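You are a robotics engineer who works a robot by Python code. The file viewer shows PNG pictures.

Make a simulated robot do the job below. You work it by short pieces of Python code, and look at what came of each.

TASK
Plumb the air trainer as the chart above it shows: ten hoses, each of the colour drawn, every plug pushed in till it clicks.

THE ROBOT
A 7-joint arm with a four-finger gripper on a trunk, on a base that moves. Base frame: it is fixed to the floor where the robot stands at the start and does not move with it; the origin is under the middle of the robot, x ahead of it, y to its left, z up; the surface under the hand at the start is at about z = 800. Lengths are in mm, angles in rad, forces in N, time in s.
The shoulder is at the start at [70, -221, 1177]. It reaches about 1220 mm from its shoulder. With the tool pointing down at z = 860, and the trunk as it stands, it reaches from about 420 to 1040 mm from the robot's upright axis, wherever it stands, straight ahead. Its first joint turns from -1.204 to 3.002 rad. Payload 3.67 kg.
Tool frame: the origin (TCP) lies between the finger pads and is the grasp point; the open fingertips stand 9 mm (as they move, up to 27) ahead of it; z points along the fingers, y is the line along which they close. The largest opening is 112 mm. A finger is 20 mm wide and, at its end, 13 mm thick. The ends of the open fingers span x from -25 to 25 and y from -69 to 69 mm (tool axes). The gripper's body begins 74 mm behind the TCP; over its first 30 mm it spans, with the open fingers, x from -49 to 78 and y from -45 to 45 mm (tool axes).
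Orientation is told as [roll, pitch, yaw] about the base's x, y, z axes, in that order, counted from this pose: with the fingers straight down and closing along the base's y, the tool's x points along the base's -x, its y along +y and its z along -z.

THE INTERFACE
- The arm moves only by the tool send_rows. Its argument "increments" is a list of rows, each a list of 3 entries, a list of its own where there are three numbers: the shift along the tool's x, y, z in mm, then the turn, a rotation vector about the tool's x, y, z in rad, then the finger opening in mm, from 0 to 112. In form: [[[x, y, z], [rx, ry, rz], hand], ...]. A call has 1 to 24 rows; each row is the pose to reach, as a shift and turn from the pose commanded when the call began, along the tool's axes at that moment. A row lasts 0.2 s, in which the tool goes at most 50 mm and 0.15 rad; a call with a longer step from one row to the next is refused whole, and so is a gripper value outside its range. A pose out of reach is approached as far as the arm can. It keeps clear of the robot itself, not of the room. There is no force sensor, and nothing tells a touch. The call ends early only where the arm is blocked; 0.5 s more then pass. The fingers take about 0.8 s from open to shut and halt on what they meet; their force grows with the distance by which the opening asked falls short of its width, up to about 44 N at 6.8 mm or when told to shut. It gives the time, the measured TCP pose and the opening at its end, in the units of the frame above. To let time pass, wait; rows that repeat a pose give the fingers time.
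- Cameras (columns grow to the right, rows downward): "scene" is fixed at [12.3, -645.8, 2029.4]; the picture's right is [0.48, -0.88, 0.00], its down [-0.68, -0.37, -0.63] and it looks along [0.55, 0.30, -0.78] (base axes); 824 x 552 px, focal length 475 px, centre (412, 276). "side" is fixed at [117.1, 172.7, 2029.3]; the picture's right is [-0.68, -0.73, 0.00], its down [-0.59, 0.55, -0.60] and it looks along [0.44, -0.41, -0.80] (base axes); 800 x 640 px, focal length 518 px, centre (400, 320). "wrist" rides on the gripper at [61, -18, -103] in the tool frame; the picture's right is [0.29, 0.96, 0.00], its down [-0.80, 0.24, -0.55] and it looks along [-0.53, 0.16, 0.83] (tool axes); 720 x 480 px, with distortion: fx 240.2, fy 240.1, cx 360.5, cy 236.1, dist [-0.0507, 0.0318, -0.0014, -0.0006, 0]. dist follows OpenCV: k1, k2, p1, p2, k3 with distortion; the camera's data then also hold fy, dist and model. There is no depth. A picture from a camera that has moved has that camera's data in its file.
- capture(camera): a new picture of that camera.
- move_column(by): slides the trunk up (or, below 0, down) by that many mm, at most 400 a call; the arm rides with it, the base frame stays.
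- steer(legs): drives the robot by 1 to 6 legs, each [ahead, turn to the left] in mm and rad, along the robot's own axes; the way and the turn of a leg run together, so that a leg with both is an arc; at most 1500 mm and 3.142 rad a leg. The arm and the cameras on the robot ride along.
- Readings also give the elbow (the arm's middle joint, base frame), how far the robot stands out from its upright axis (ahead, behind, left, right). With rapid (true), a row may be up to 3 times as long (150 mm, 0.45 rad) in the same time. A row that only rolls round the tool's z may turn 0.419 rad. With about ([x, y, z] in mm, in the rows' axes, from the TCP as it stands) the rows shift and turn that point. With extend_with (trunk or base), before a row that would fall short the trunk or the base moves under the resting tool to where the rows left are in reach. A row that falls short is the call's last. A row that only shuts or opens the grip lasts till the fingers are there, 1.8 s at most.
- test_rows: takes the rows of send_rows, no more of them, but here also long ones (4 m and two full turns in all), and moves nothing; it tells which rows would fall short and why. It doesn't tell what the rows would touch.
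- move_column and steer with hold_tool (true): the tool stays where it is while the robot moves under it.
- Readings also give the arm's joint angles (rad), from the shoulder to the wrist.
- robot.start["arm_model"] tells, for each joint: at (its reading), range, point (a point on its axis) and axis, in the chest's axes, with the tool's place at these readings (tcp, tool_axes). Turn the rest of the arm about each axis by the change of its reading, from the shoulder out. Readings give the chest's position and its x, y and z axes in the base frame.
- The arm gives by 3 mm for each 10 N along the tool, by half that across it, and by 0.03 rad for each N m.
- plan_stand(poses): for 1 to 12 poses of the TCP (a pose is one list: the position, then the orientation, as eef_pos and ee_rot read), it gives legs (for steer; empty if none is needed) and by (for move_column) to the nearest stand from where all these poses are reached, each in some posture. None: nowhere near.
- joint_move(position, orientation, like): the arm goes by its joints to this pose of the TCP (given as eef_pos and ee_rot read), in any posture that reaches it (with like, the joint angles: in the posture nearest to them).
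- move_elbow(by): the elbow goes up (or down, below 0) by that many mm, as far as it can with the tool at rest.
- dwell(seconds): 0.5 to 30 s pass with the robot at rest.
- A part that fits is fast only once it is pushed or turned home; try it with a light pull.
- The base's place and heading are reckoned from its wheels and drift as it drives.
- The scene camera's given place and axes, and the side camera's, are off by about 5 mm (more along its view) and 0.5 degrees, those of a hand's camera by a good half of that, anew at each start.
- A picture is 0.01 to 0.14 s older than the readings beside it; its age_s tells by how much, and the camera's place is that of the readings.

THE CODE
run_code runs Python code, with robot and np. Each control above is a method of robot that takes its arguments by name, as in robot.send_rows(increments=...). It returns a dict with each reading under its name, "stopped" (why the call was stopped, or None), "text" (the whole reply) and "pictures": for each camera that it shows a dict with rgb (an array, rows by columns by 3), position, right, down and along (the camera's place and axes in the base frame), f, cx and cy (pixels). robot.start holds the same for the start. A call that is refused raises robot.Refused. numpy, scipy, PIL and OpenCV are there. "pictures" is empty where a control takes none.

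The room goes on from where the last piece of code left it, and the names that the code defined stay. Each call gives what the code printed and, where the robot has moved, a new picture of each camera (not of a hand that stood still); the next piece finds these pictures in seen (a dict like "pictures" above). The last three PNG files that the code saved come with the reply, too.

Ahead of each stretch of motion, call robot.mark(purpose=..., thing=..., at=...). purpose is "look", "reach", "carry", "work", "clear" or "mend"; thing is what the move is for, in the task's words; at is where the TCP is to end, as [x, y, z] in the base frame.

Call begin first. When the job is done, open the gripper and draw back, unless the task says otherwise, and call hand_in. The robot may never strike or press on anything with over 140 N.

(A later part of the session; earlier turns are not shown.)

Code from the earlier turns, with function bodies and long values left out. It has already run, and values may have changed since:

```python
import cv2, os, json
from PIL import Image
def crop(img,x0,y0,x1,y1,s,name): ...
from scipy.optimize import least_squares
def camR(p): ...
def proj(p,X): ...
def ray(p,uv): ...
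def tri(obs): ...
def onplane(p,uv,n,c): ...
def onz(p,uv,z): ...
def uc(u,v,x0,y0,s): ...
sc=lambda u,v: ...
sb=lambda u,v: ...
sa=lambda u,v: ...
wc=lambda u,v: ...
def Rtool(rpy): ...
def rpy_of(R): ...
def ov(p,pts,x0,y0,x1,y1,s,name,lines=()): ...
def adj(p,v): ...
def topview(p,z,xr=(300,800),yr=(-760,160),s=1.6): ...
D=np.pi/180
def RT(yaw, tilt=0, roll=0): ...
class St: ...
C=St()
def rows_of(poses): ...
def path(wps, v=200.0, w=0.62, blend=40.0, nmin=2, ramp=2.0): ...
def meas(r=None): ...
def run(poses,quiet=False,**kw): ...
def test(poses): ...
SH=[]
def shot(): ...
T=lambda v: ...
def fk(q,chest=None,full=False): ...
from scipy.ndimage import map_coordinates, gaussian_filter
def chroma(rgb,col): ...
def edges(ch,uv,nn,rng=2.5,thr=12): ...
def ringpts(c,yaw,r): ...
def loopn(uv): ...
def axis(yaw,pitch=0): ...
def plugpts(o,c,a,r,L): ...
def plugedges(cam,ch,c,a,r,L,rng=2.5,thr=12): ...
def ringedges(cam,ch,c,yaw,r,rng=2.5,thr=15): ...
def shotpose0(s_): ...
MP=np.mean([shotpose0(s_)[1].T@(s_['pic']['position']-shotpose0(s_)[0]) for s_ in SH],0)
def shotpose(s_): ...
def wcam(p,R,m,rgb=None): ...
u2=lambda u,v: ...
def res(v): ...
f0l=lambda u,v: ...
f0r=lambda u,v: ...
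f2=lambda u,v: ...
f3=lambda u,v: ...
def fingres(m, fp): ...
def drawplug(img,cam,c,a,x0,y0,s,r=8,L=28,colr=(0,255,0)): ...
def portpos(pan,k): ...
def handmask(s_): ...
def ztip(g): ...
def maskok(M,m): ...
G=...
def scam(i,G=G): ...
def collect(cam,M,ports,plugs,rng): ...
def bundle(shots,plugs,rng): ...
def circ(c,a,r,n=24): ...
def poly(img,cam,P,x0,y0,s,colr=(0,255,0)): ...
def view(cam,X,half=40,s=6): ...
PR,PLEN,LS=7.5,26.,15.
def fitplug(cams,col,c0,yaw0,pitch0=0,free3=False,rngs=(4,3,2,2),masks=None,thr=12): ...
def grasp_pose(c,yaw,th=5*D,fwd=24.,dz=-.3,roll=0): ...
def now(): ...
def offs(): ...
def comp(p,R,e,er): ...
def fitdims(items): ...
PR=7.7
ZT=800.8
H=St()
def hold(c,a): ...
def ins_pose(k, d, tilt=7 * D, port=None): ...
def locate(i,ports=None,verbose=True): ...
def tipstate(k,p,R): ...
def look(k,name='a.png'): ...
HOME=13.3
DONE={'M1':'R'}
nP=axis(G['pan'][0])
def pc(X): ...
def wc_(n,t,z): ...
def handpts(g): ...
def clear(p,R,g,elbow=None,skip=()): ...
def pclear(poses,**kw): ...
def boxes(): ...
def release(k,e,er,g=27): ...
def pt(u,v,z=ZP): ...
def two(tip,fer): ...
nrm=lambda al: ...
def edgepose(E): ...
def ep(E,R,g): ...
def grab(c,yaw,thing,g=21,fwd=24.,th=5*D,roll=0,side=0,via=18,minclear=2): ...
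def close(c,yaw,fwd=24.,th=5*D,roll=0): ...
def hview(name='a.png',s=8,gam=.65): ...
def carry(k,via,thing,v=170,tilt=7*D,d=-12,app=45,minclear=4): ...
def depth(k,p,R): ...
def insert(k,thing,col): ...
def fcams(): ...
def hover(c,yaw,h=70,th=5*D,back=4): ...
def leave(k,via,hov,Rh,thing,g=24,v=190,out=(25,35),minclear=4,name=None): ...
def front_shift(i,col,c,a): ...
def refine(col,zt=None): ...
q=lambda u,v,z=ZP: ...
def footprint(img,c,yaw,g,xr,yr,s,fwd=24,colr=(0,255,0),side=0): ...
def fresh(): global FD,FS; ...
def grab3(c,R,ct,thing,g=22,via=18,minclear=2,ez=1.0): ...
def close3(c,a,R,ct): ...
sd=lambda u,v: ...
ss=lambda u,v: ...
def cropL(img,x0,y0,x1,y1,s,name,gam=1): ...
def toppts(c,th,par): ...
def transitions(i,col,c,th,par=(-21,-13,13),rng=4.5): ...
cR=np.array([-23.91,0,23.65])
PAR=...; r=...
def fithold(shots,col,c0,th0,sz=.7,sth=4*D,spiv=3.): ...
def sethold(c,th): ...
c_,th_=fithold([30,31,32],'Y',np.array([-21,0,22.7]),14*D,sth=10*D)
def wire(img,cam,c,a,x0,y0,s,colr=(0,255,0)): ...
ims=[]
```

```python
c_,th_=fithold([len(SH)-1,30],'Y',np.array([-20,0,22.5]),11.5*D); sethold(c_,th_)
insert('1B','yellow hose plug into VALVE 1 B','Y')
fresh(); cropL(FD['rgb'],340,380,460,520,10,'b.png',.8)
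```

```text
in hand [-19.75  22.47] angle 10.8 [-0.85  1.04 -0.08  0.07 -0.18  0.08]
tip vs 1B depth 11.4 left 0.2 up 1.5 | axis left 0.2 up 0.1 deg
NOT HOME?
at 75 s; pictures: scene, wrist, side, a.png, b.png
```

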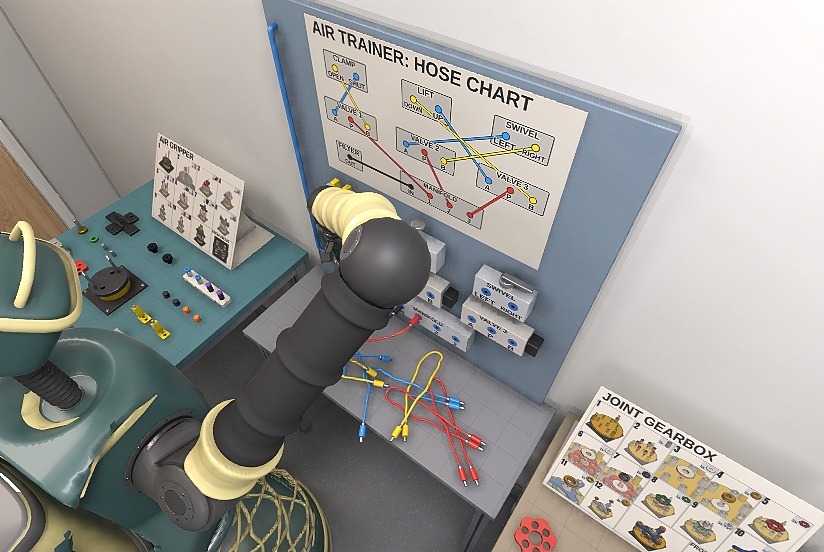

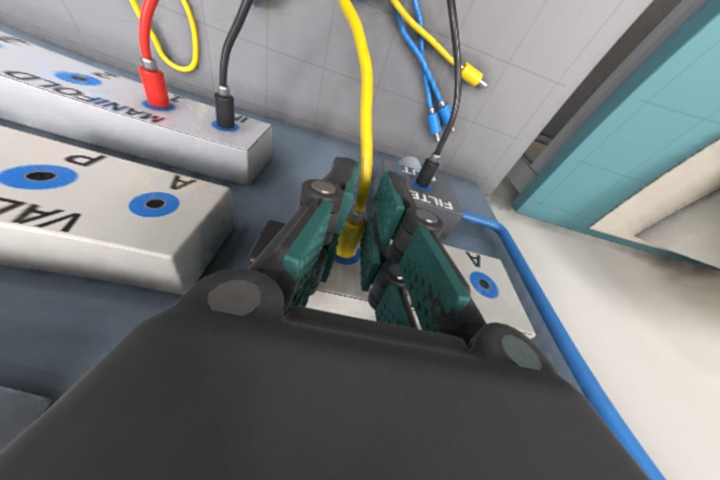

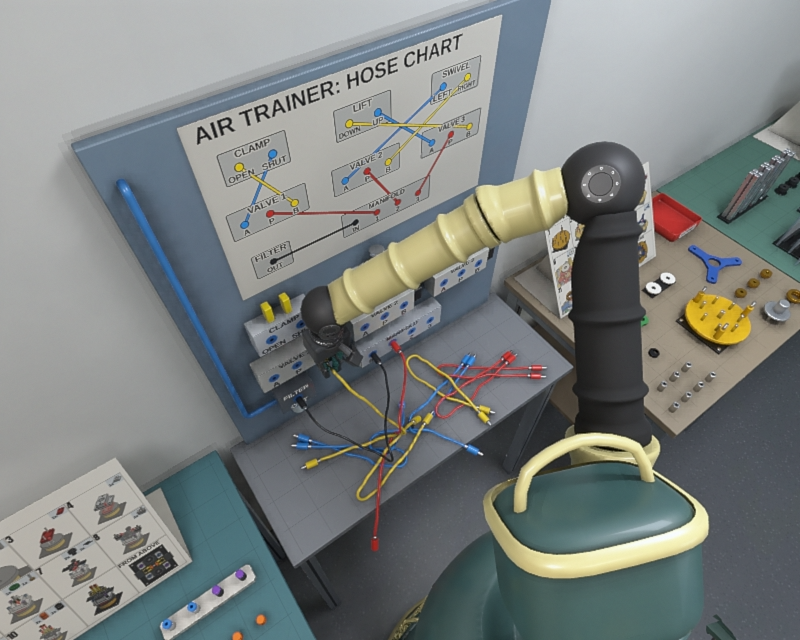

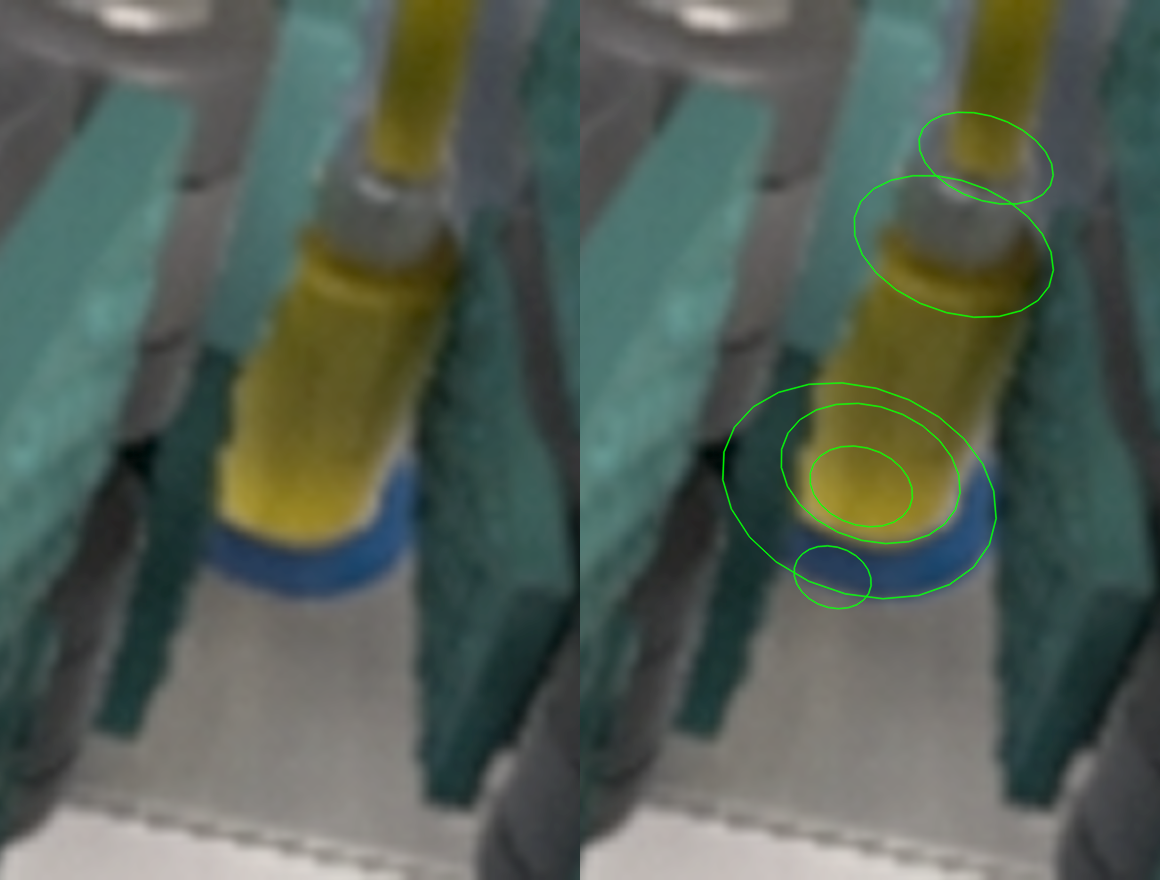

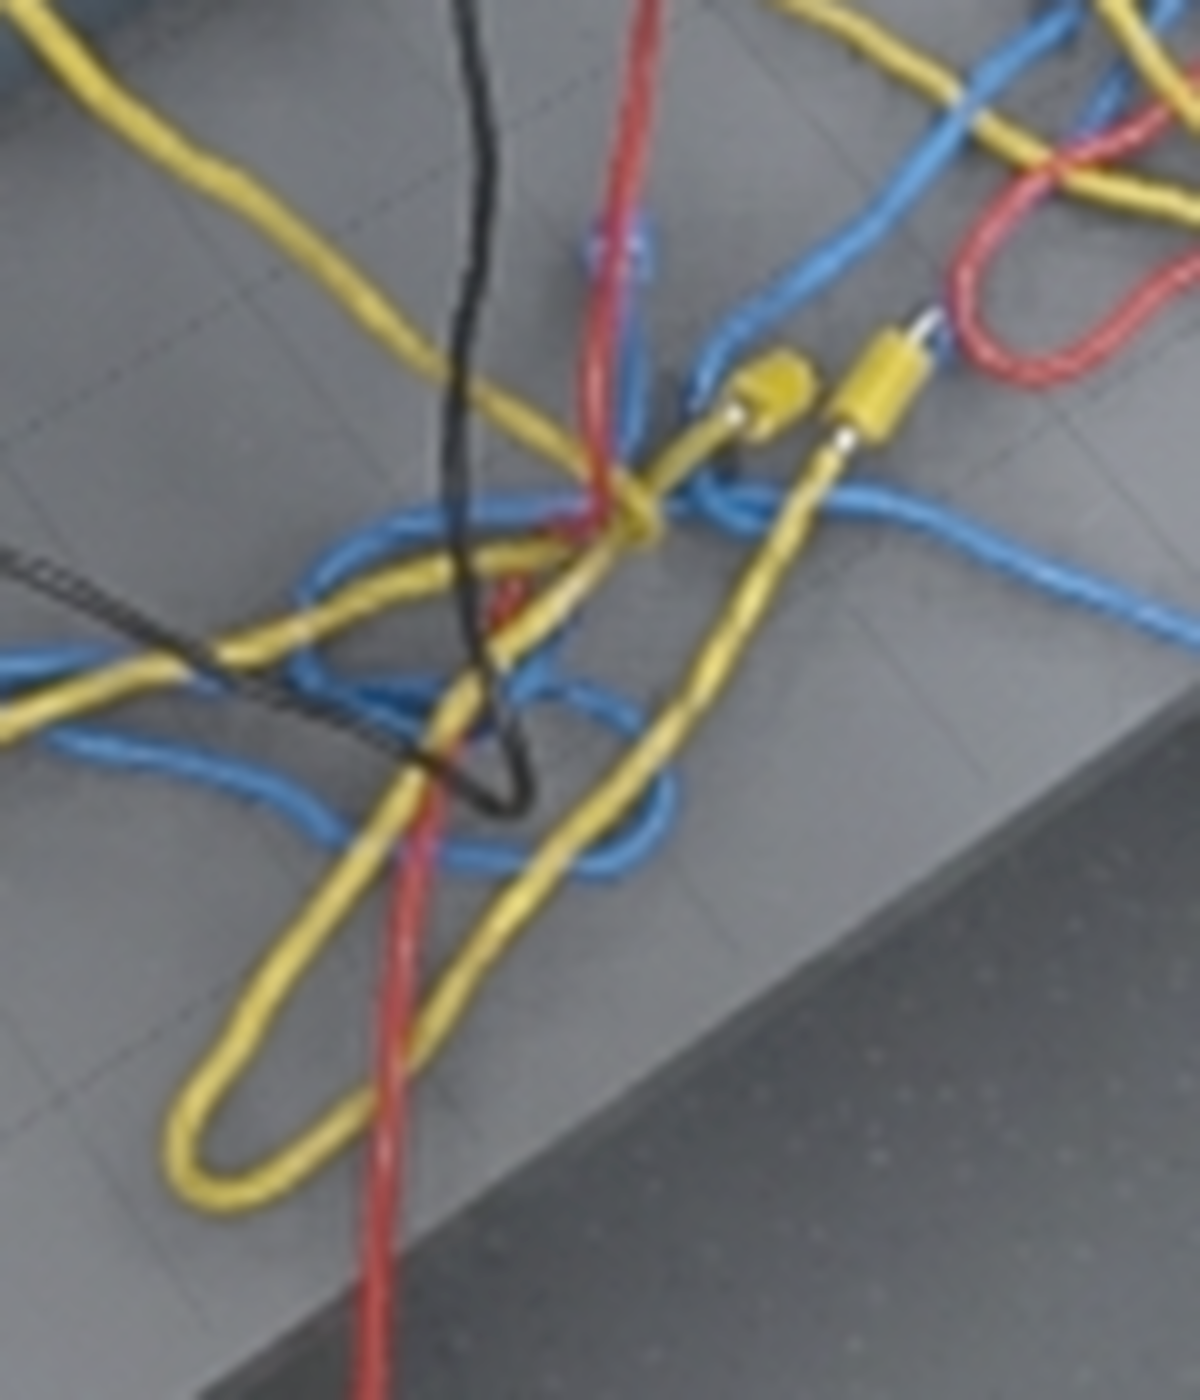

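```python
def losdepth(k,p,R):
    q=p+R@(H.c+H.a*(PLEN/2+LS))-portpos(G['pan'],k); v=portpos(G['pan'],k)-(p+R@MP); return q@nP+q[2]*(v@nP)/(-v[2])
def pull(k,col):
    e,er,tl=H.e,H.er,H.tilt; i=len(SH)-1; p,R=locate(i,verbose=False); d1=depth(k,p,R); l1=losdepth(k,p,R); a=look(k,None)
    run([(*comp(*ins_pose(k,d,tl),e,er),6) for d in(15.5,12,d1-3.5)],quiet=True); shot()
    p,R=locate(len(SH)-1,verbose=False); tipstate(k,p,R); b=look(k,None); d2=depth(k,p,R)
    Image.fromarray(np.hstack([a,b[:,:580]])[150:750]).save('a.png'); H.home=d1
    ok=d1-d2<1.; print('holds' if ok else 'CAME OUT',round(d1,2),round(d2,2),'los',round(l1,2),round(losdepth(k,p,R),2),'gap',C.last['finger_gap'])
    if ok: DONE[k]=col
    return ok
def insert(k,thing,col):
    e,er,tl=H.e,H.er,H.tilt
    robot.mark(purpose='work',thing=thing,at=ins_pose(k,HOME,tl)[0].tolist())
    run([(*comp(*ins_pose(k,d,tl),e,er),6) for d in(-8,-4,-.5,3,8,13,16.5,19)],quiet=True); shot()
    p,R=locate(len(SH)-1,verbose=False); tipstate(k,p,R); l=losdepth(k,p,R)
    if abs(l-13.8)>1.5: look(k); print('NOT HOME?',l); return False
    return pull(k,col)
pull('1B','Y')
```

```text
tip vs 1B depth 11.1 left 0.2 up 1.6 | axis left 0.2 up 1.2 deg
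holds 11.41 11.12 los 13.05 12.94 gap 16.1
at 77 s; pictures: scene, wrist, side, a.png
```

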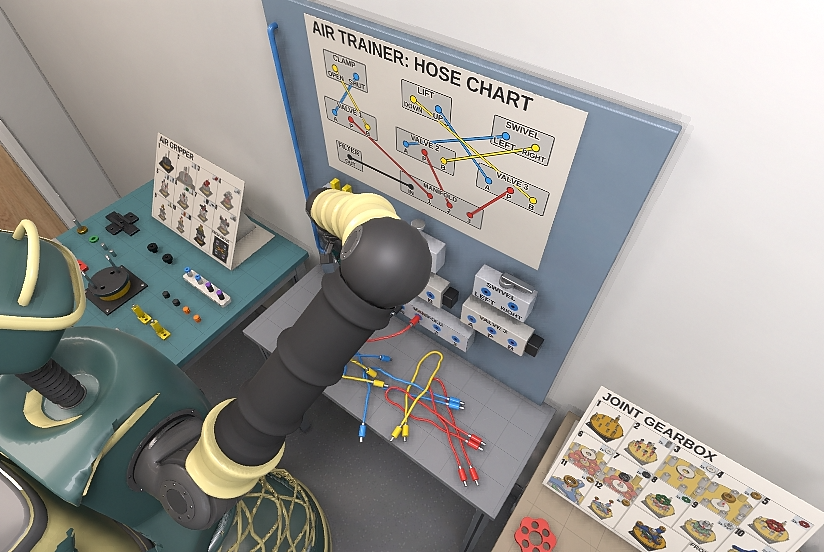

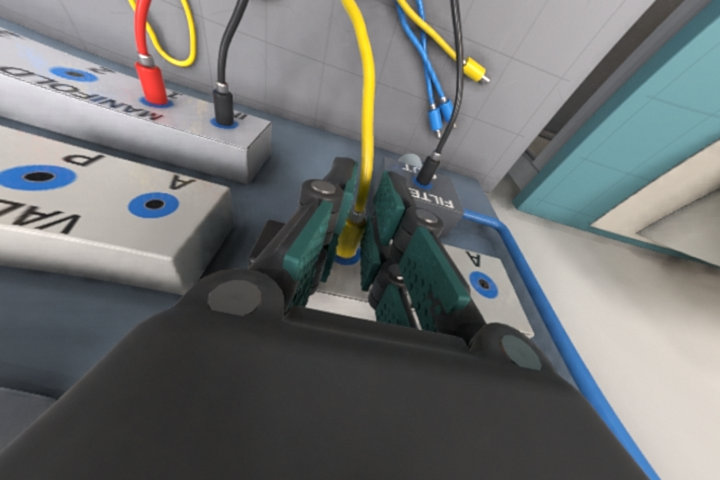

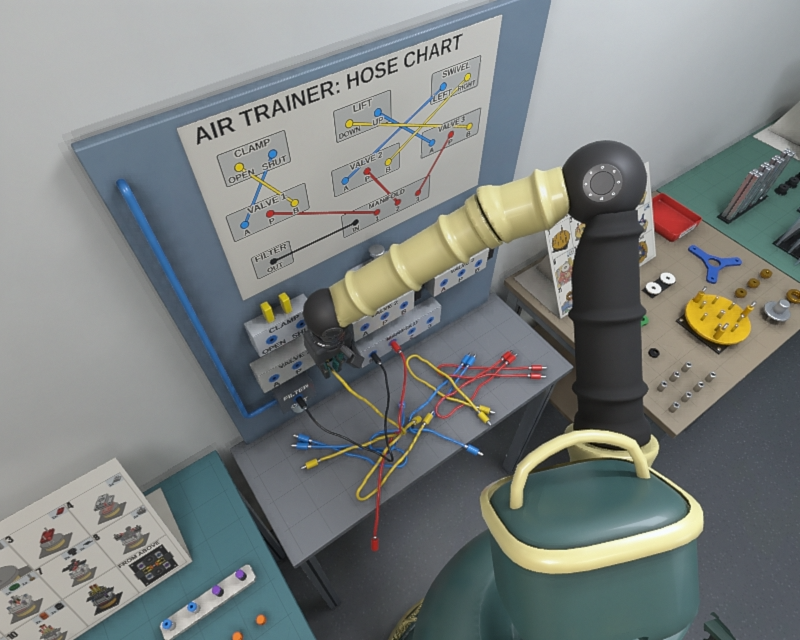

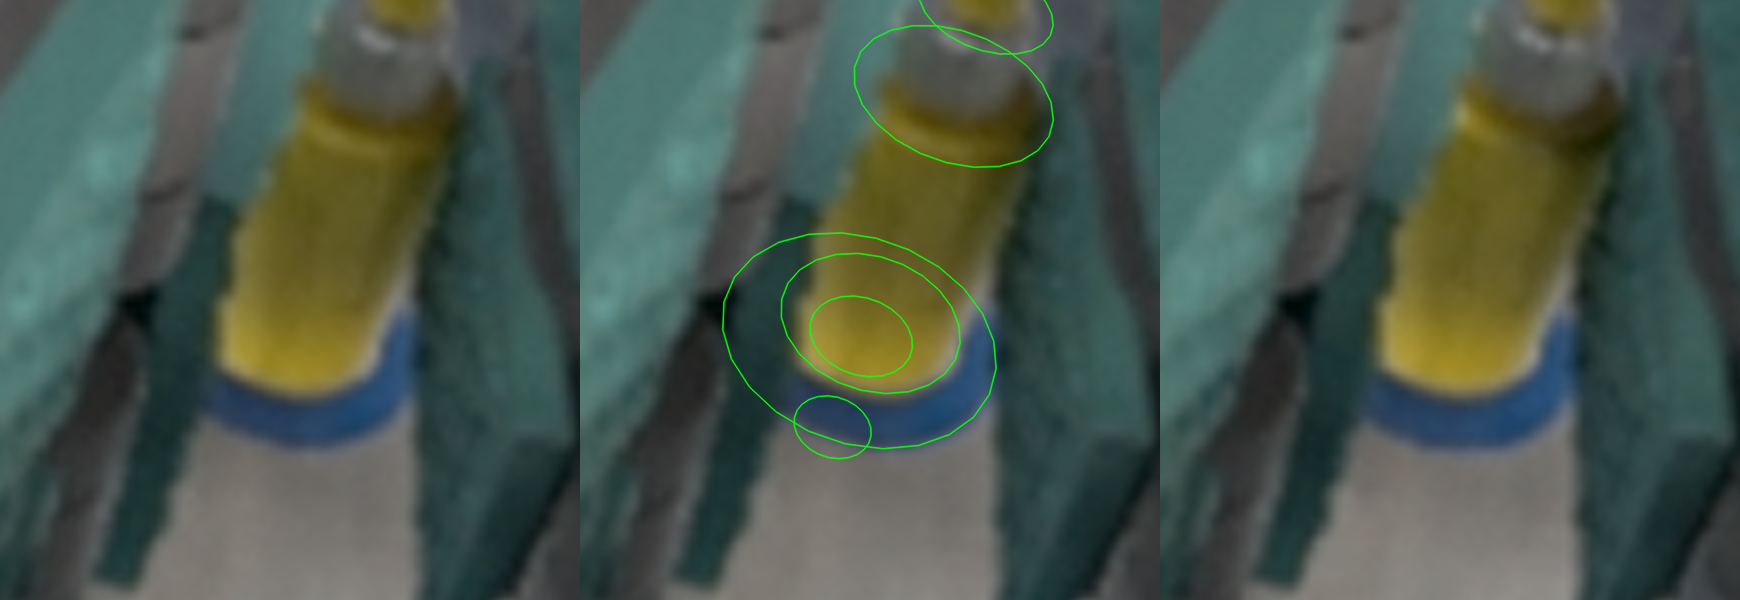

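```python
fresh(); cropL(FD['rgb'],340,480,420,570,9,'a.png',.8); cropL(FS['rgb'],300,330,420,450,9,'b.png',.9)
print(pc(tri([(FD,(402,432)),(FS,(347,360))])[0]),tri([(FD,(402,432)),(FS,(347,360))]))
for z in(740,780,820,860): print(z,onz(FD,(375,544),z),pc(onz(FD,(375,544),z)))
print('edge',pc(onz(FD,(295,567),ZT)),pc(onz(FD,(573,367),ZT)))
```

```text
[[-186.87   81.82  872.47]] (array([ 499.12, -184.73,  872.47]), [np.float64(1.7785060885063888), np.float64(1.7785060885064747)])
740 [382.08  12.81 740.  ] [[-328.69  262.39  740.  ]]
780 [373.9   17.89 780.  ] [[-337.47  266.36  780.  ]]
820 [365.71  22.98 820.  ] [[-346.25  270.33  820.  ]]
860 [357.52  28.06 860.  ] [[-355.03  274.31  860.  ]]
edge [[-279.92  436.88  800.8 ]] [[-276.65 -435.24  800.8 ]]
at 77 s; pictures: a.png, b.png
```

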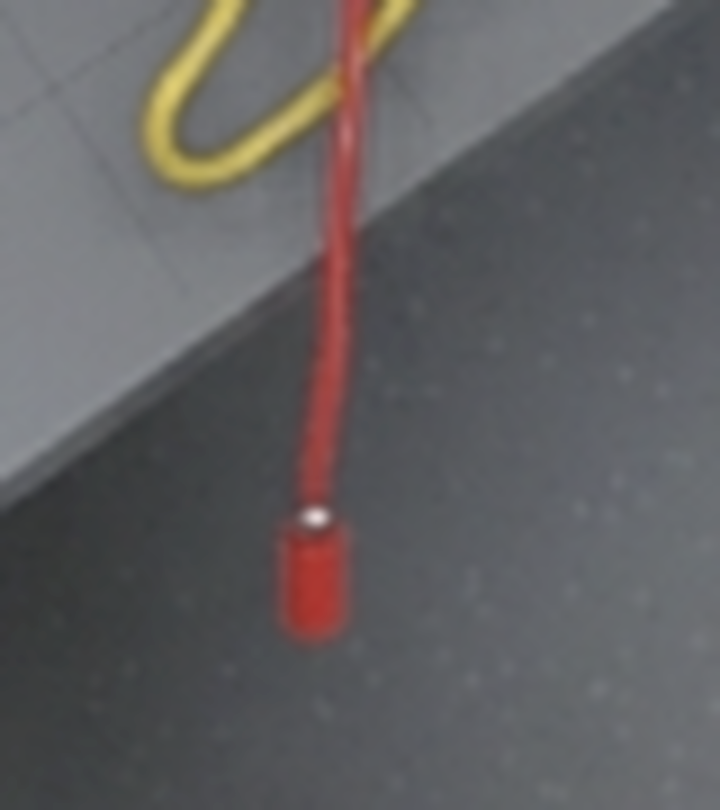

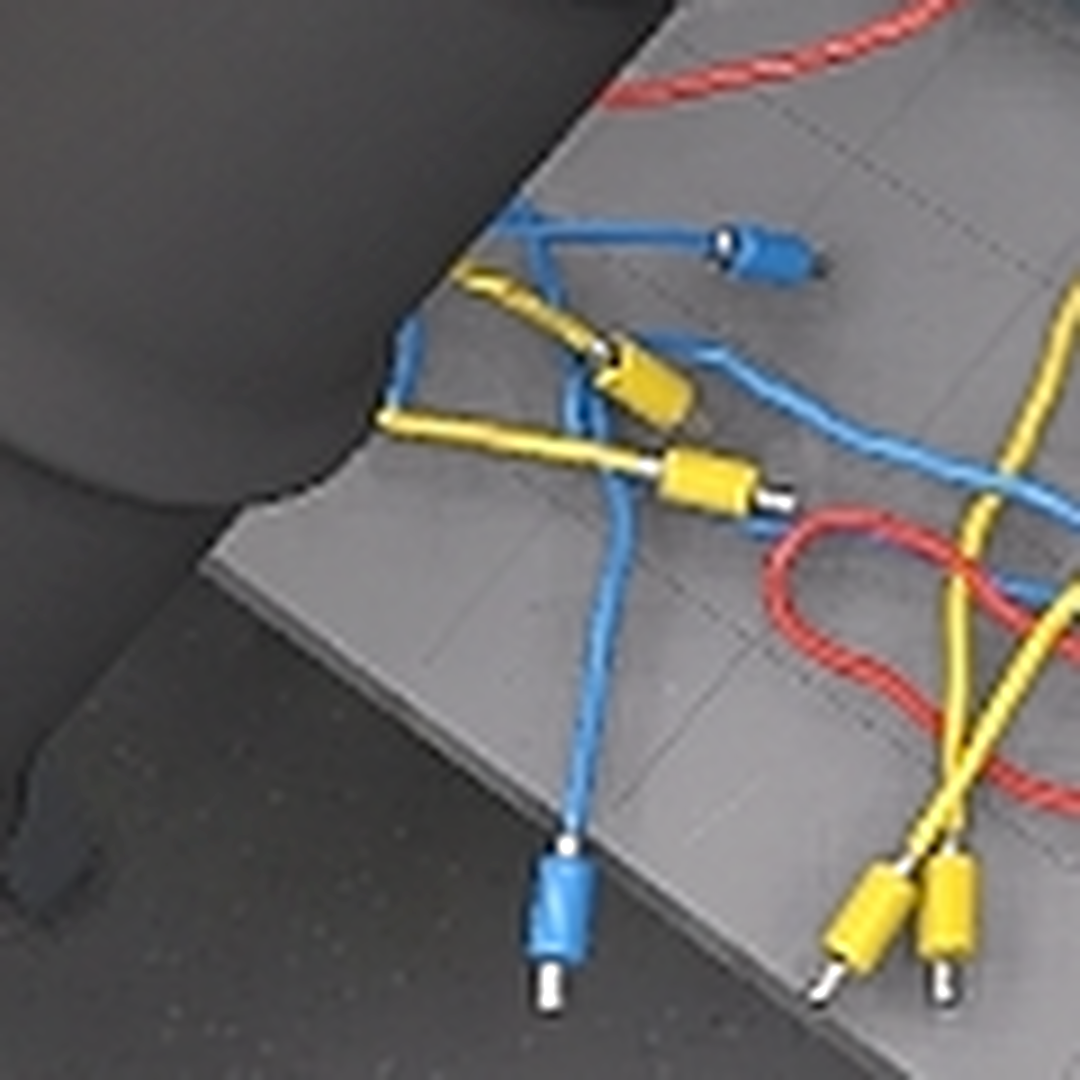

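```python
for th in(0,-15,15):
    R=RT(125*D,th*D); print(th); test([(np.array([470,-90,1050.]),RT(70*D,0),30),(np.array([385,0,900.]),R,30),(np.array([385,0,815.]),R,30)])
leave('1B',[],np.array([535,-150,1075.]),RT(35*D,-5*D),'red hose plug',g=40,out=(40,35),name='yellow hose plug in VALVE 1 B')
cropL(SH[-1]['pic']['rgb'],180,0,540,260,4,'a.png')
```

```text
0
every row is in reach
-15
every row is in reach
15
every row is in reach
10 clearance (57.4, 'tip', 'valve', 0)
t 80.1 pos [ 536.  -149.2 1075. ] err [1.  0.8 0. ] rot err deg [-0.16  0.22 -0.11] gap 39.6 stopped None q [2.52, 0.646, 0.738, 2.239, -0.984, -1.147, 0.504] elbow [343.3, -513.8, 1509.0]
at 80 s; pictures: scene, wrist, side, a.png
```

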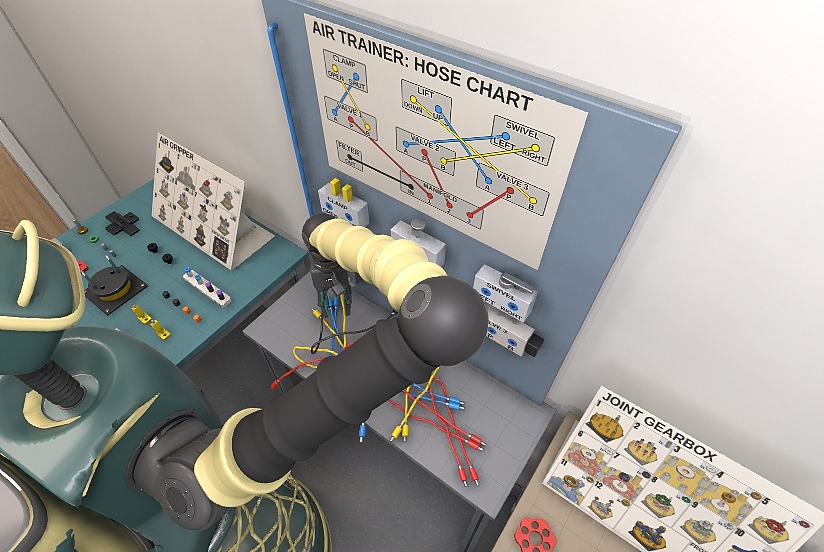

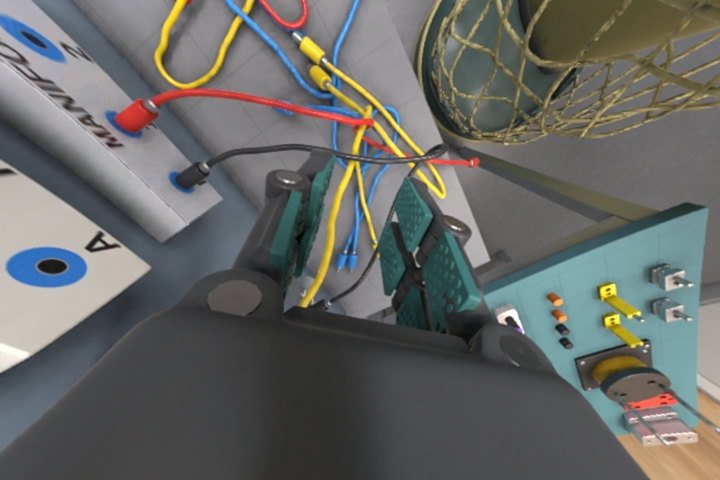

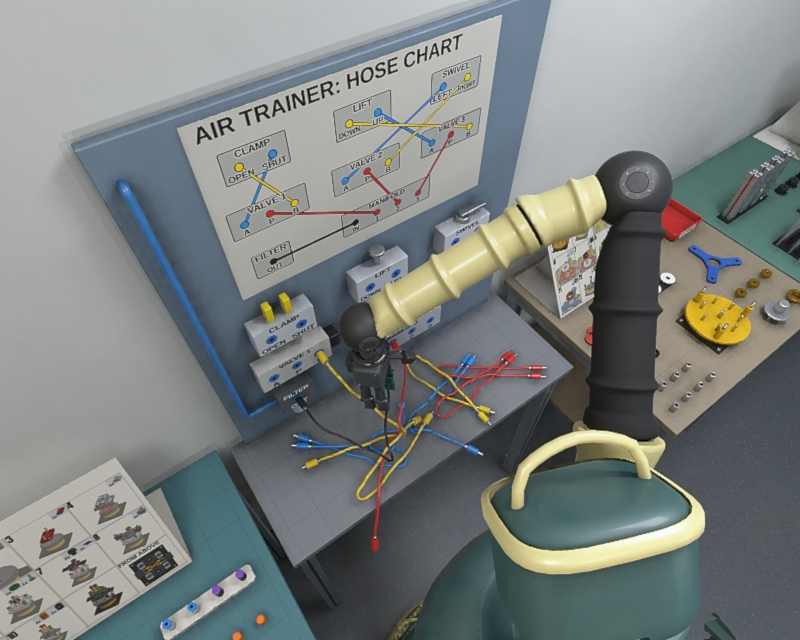

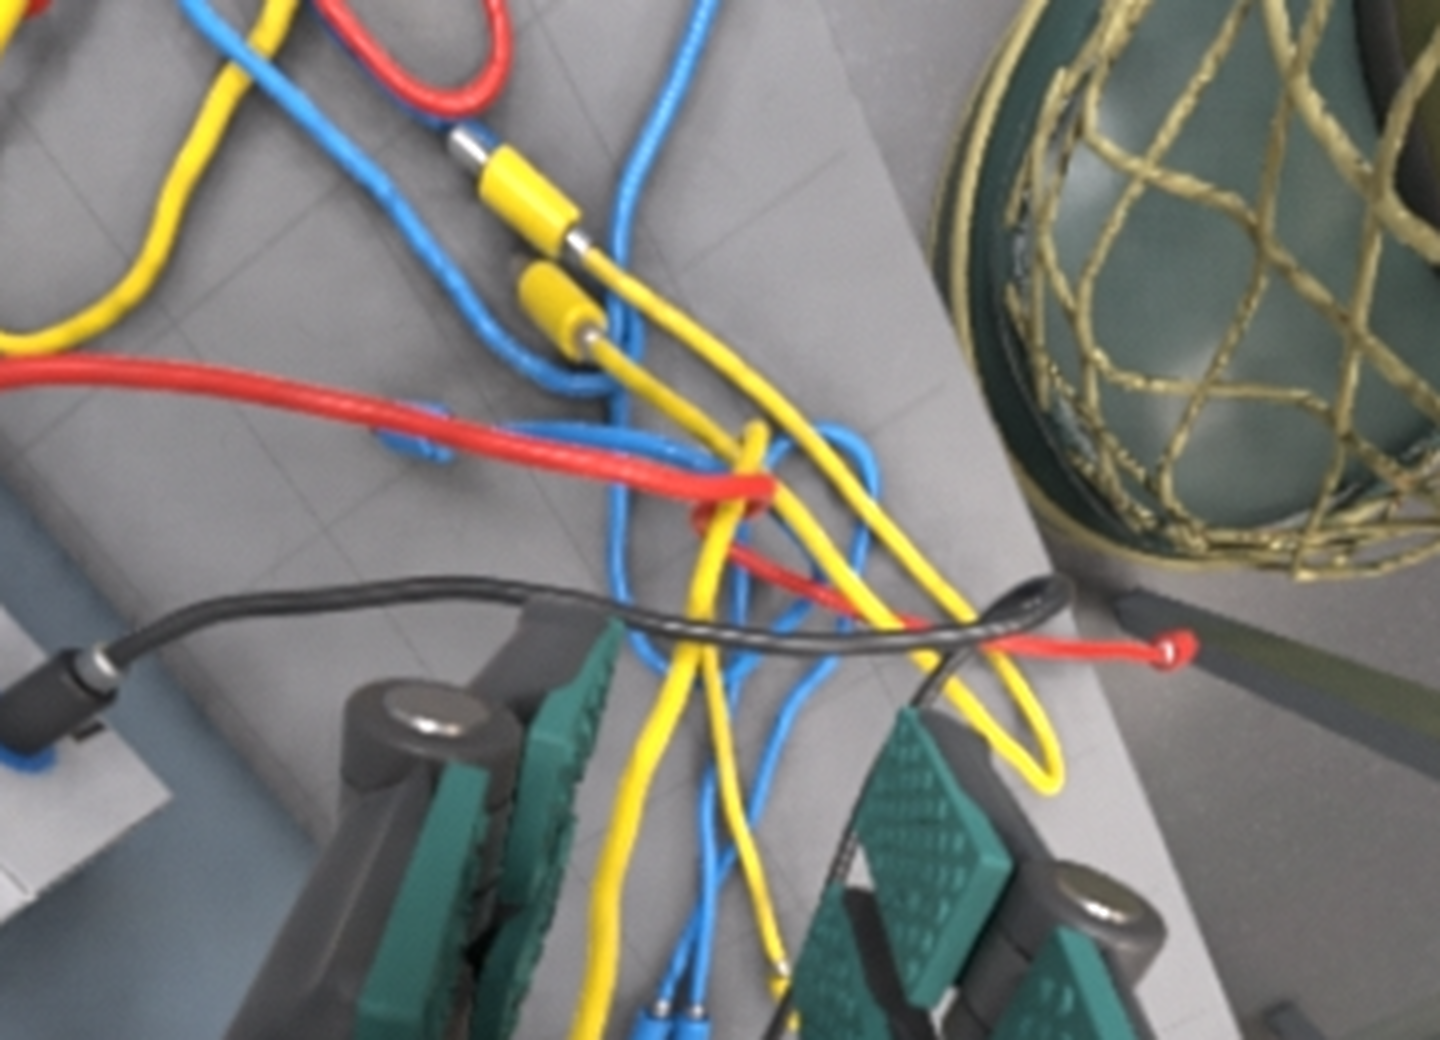

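```python
robot.mark(purpose='reach',thing='yellow hose on top of the heap',at=[530,-410,1020])
ps_=path([((535,-290,1075),RT(10*D,-5*D),60),((530,-410,1020),RT(-20*D,-6*D),60)]); print(pclear(ps_)); run(ps_); shot(); fresh()
cropL(SH[-1]['pic']['rgb'],100,0,620,290,3,'a.png')
Image.fromarray(topview(scam(len(SH)-1),808,(340,660),(-680,-200),3.2)).save('b.png')
cropL(FS['rgb'],260,290,420,430,7,'c.png',.9)
```

```text
(55.1, 'ball', 'top', 9)
t 83.0 pos [ 530.3 -411.9 1019.6] err [ 0.3 -1.9 -0.4] rot err deg [-0.07 -0.2   0.12] gap 60.4 stopped None q [2.84, 1.07, 0.19, 2.19, -1.155, -1.241, 0.997] elbow [180.1, -677.6, 1410.1]
at 83 s; pictures: scene, wrist, side, a.png, b.png, c.png
```

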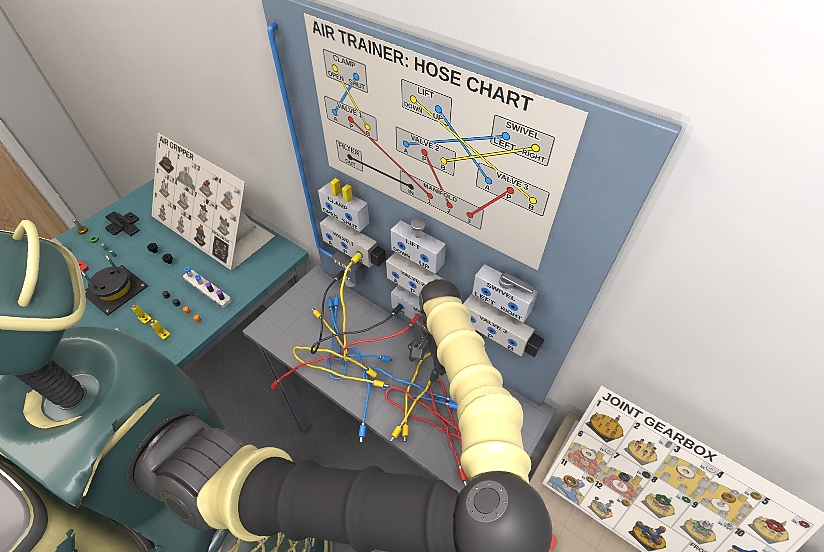

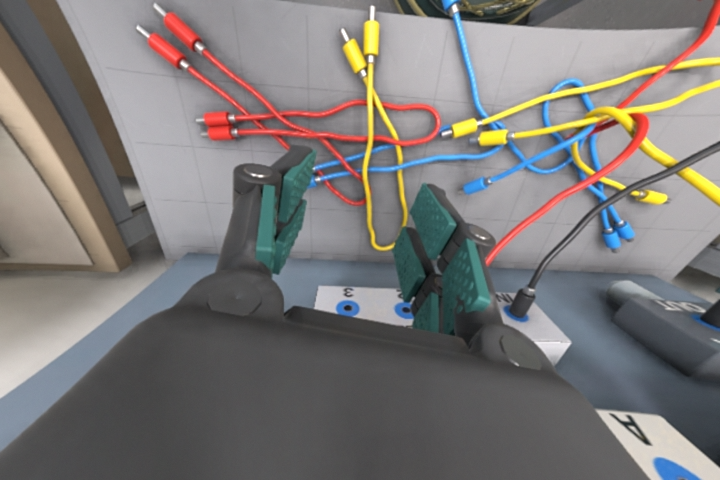

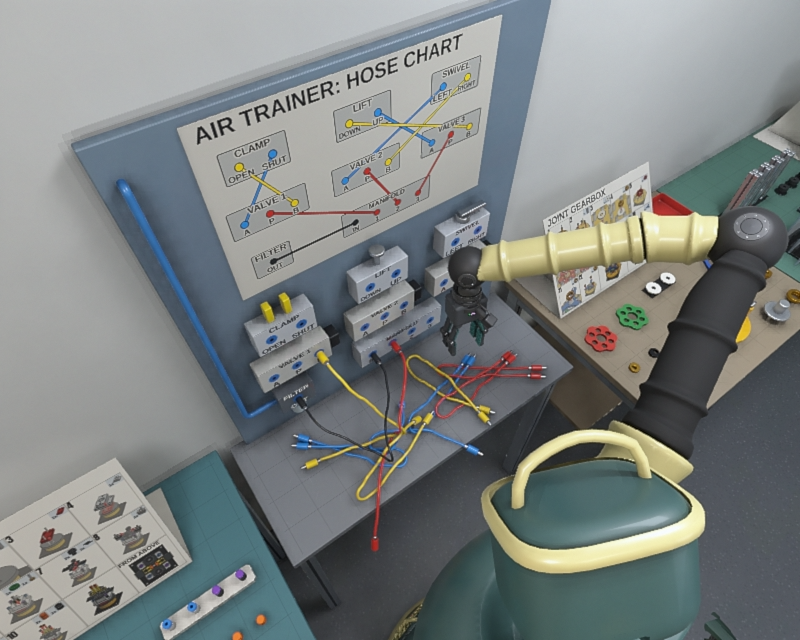

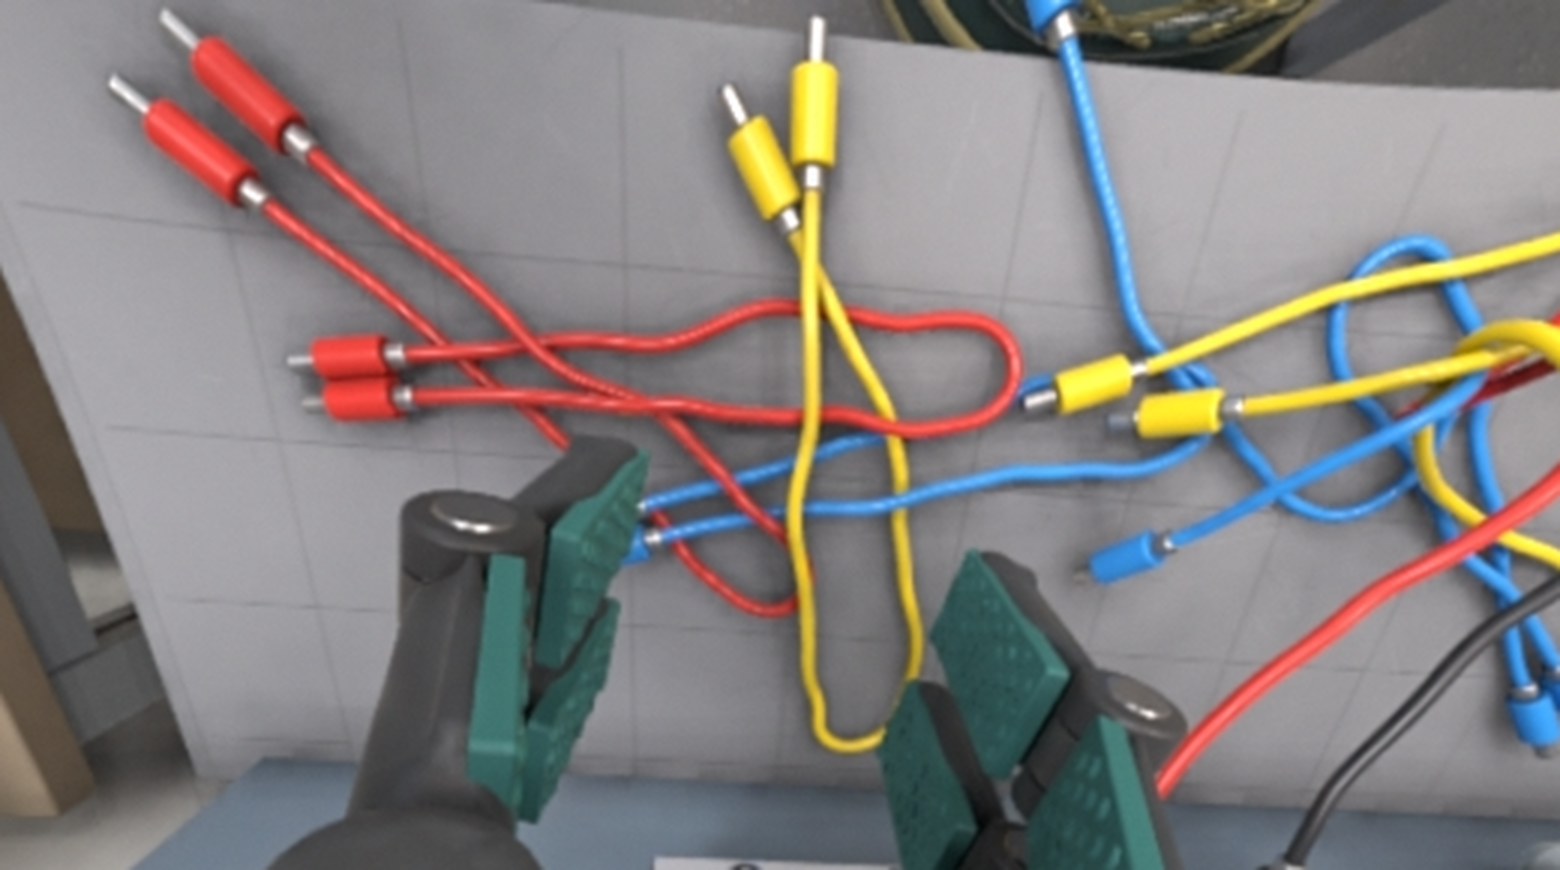

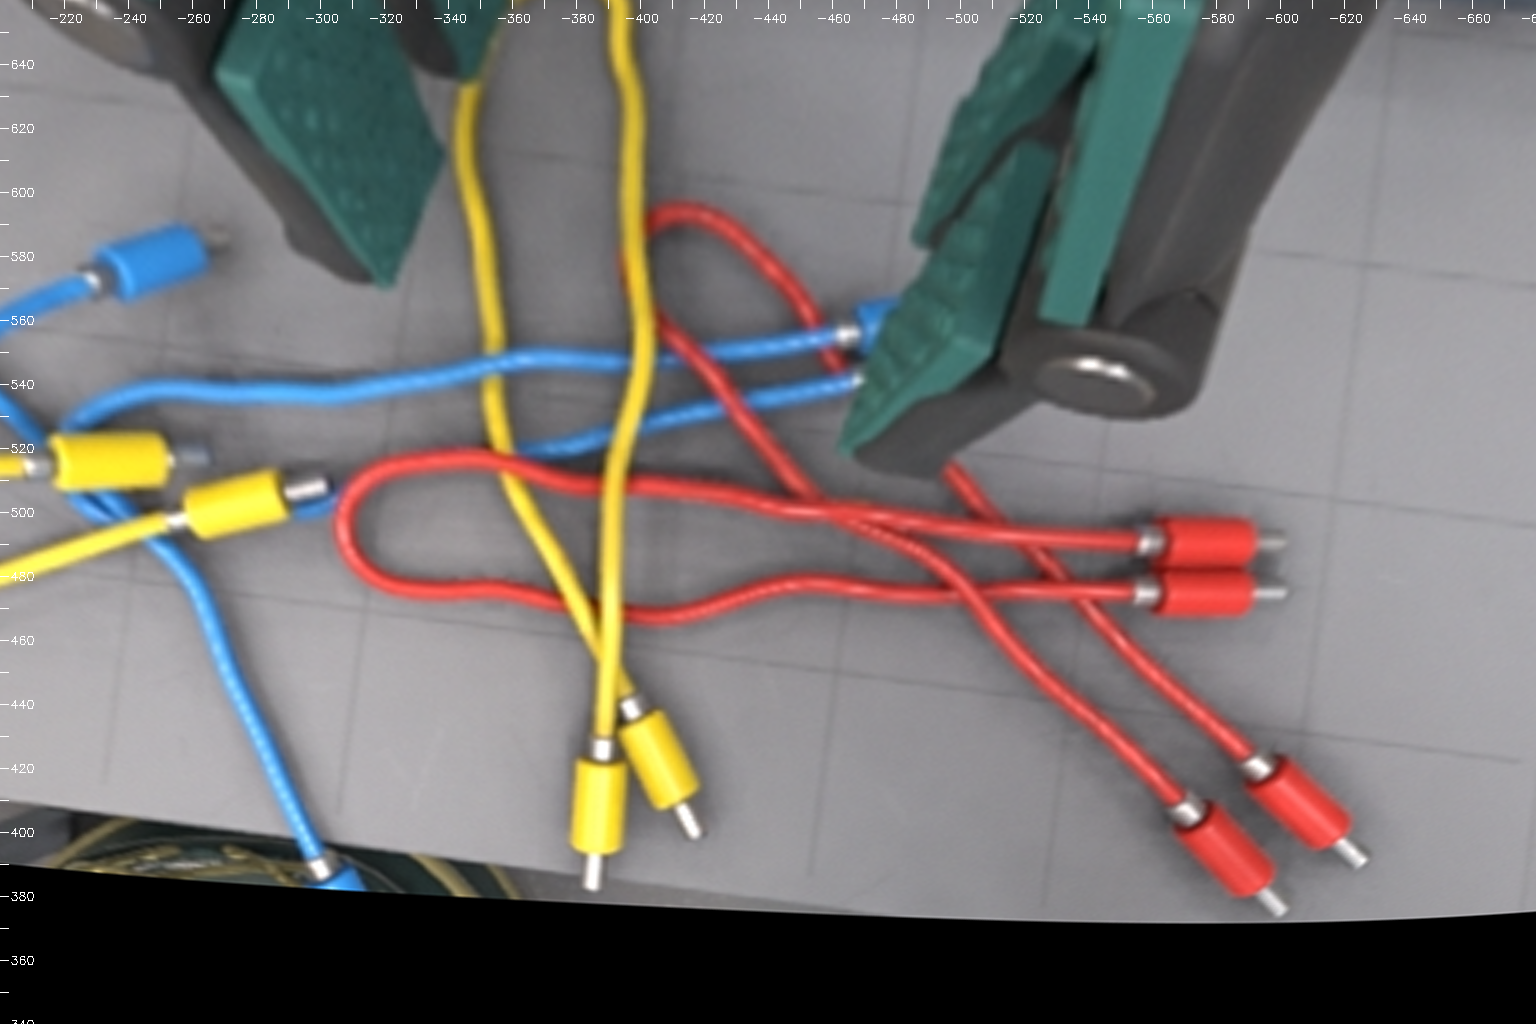

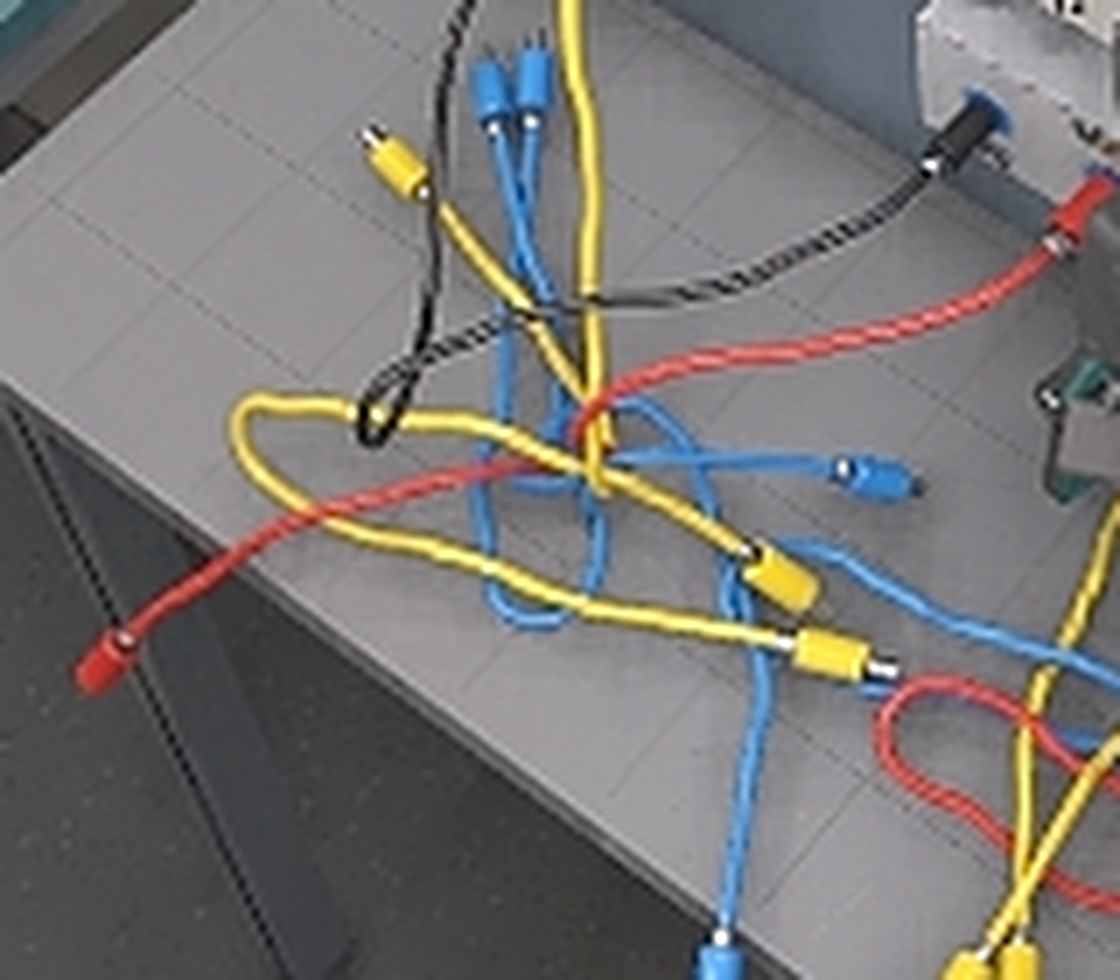

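```python
fresh()
Image.fromarray(cv2.resize(FS['rgb'],None,fx=1.7,fy=1.7,interpolation=cv2.INTER_CUBIC)).save('a.png')
Image.fromarray(cv2.resize(FD['rgb'],None,fx=1.7,fy=1.7,interpolation=cv2.INTER_CUBIC)).save('b.png')
Image.fromarray(cv2.resize(SH[-1]['pic']['rgb'],None,fx=2,fy=2,interpolation=cv2.INTER_CUBIC)).save('c.png')
```

```text
at 83 s; pictures: a.png, b.png, c.png
```

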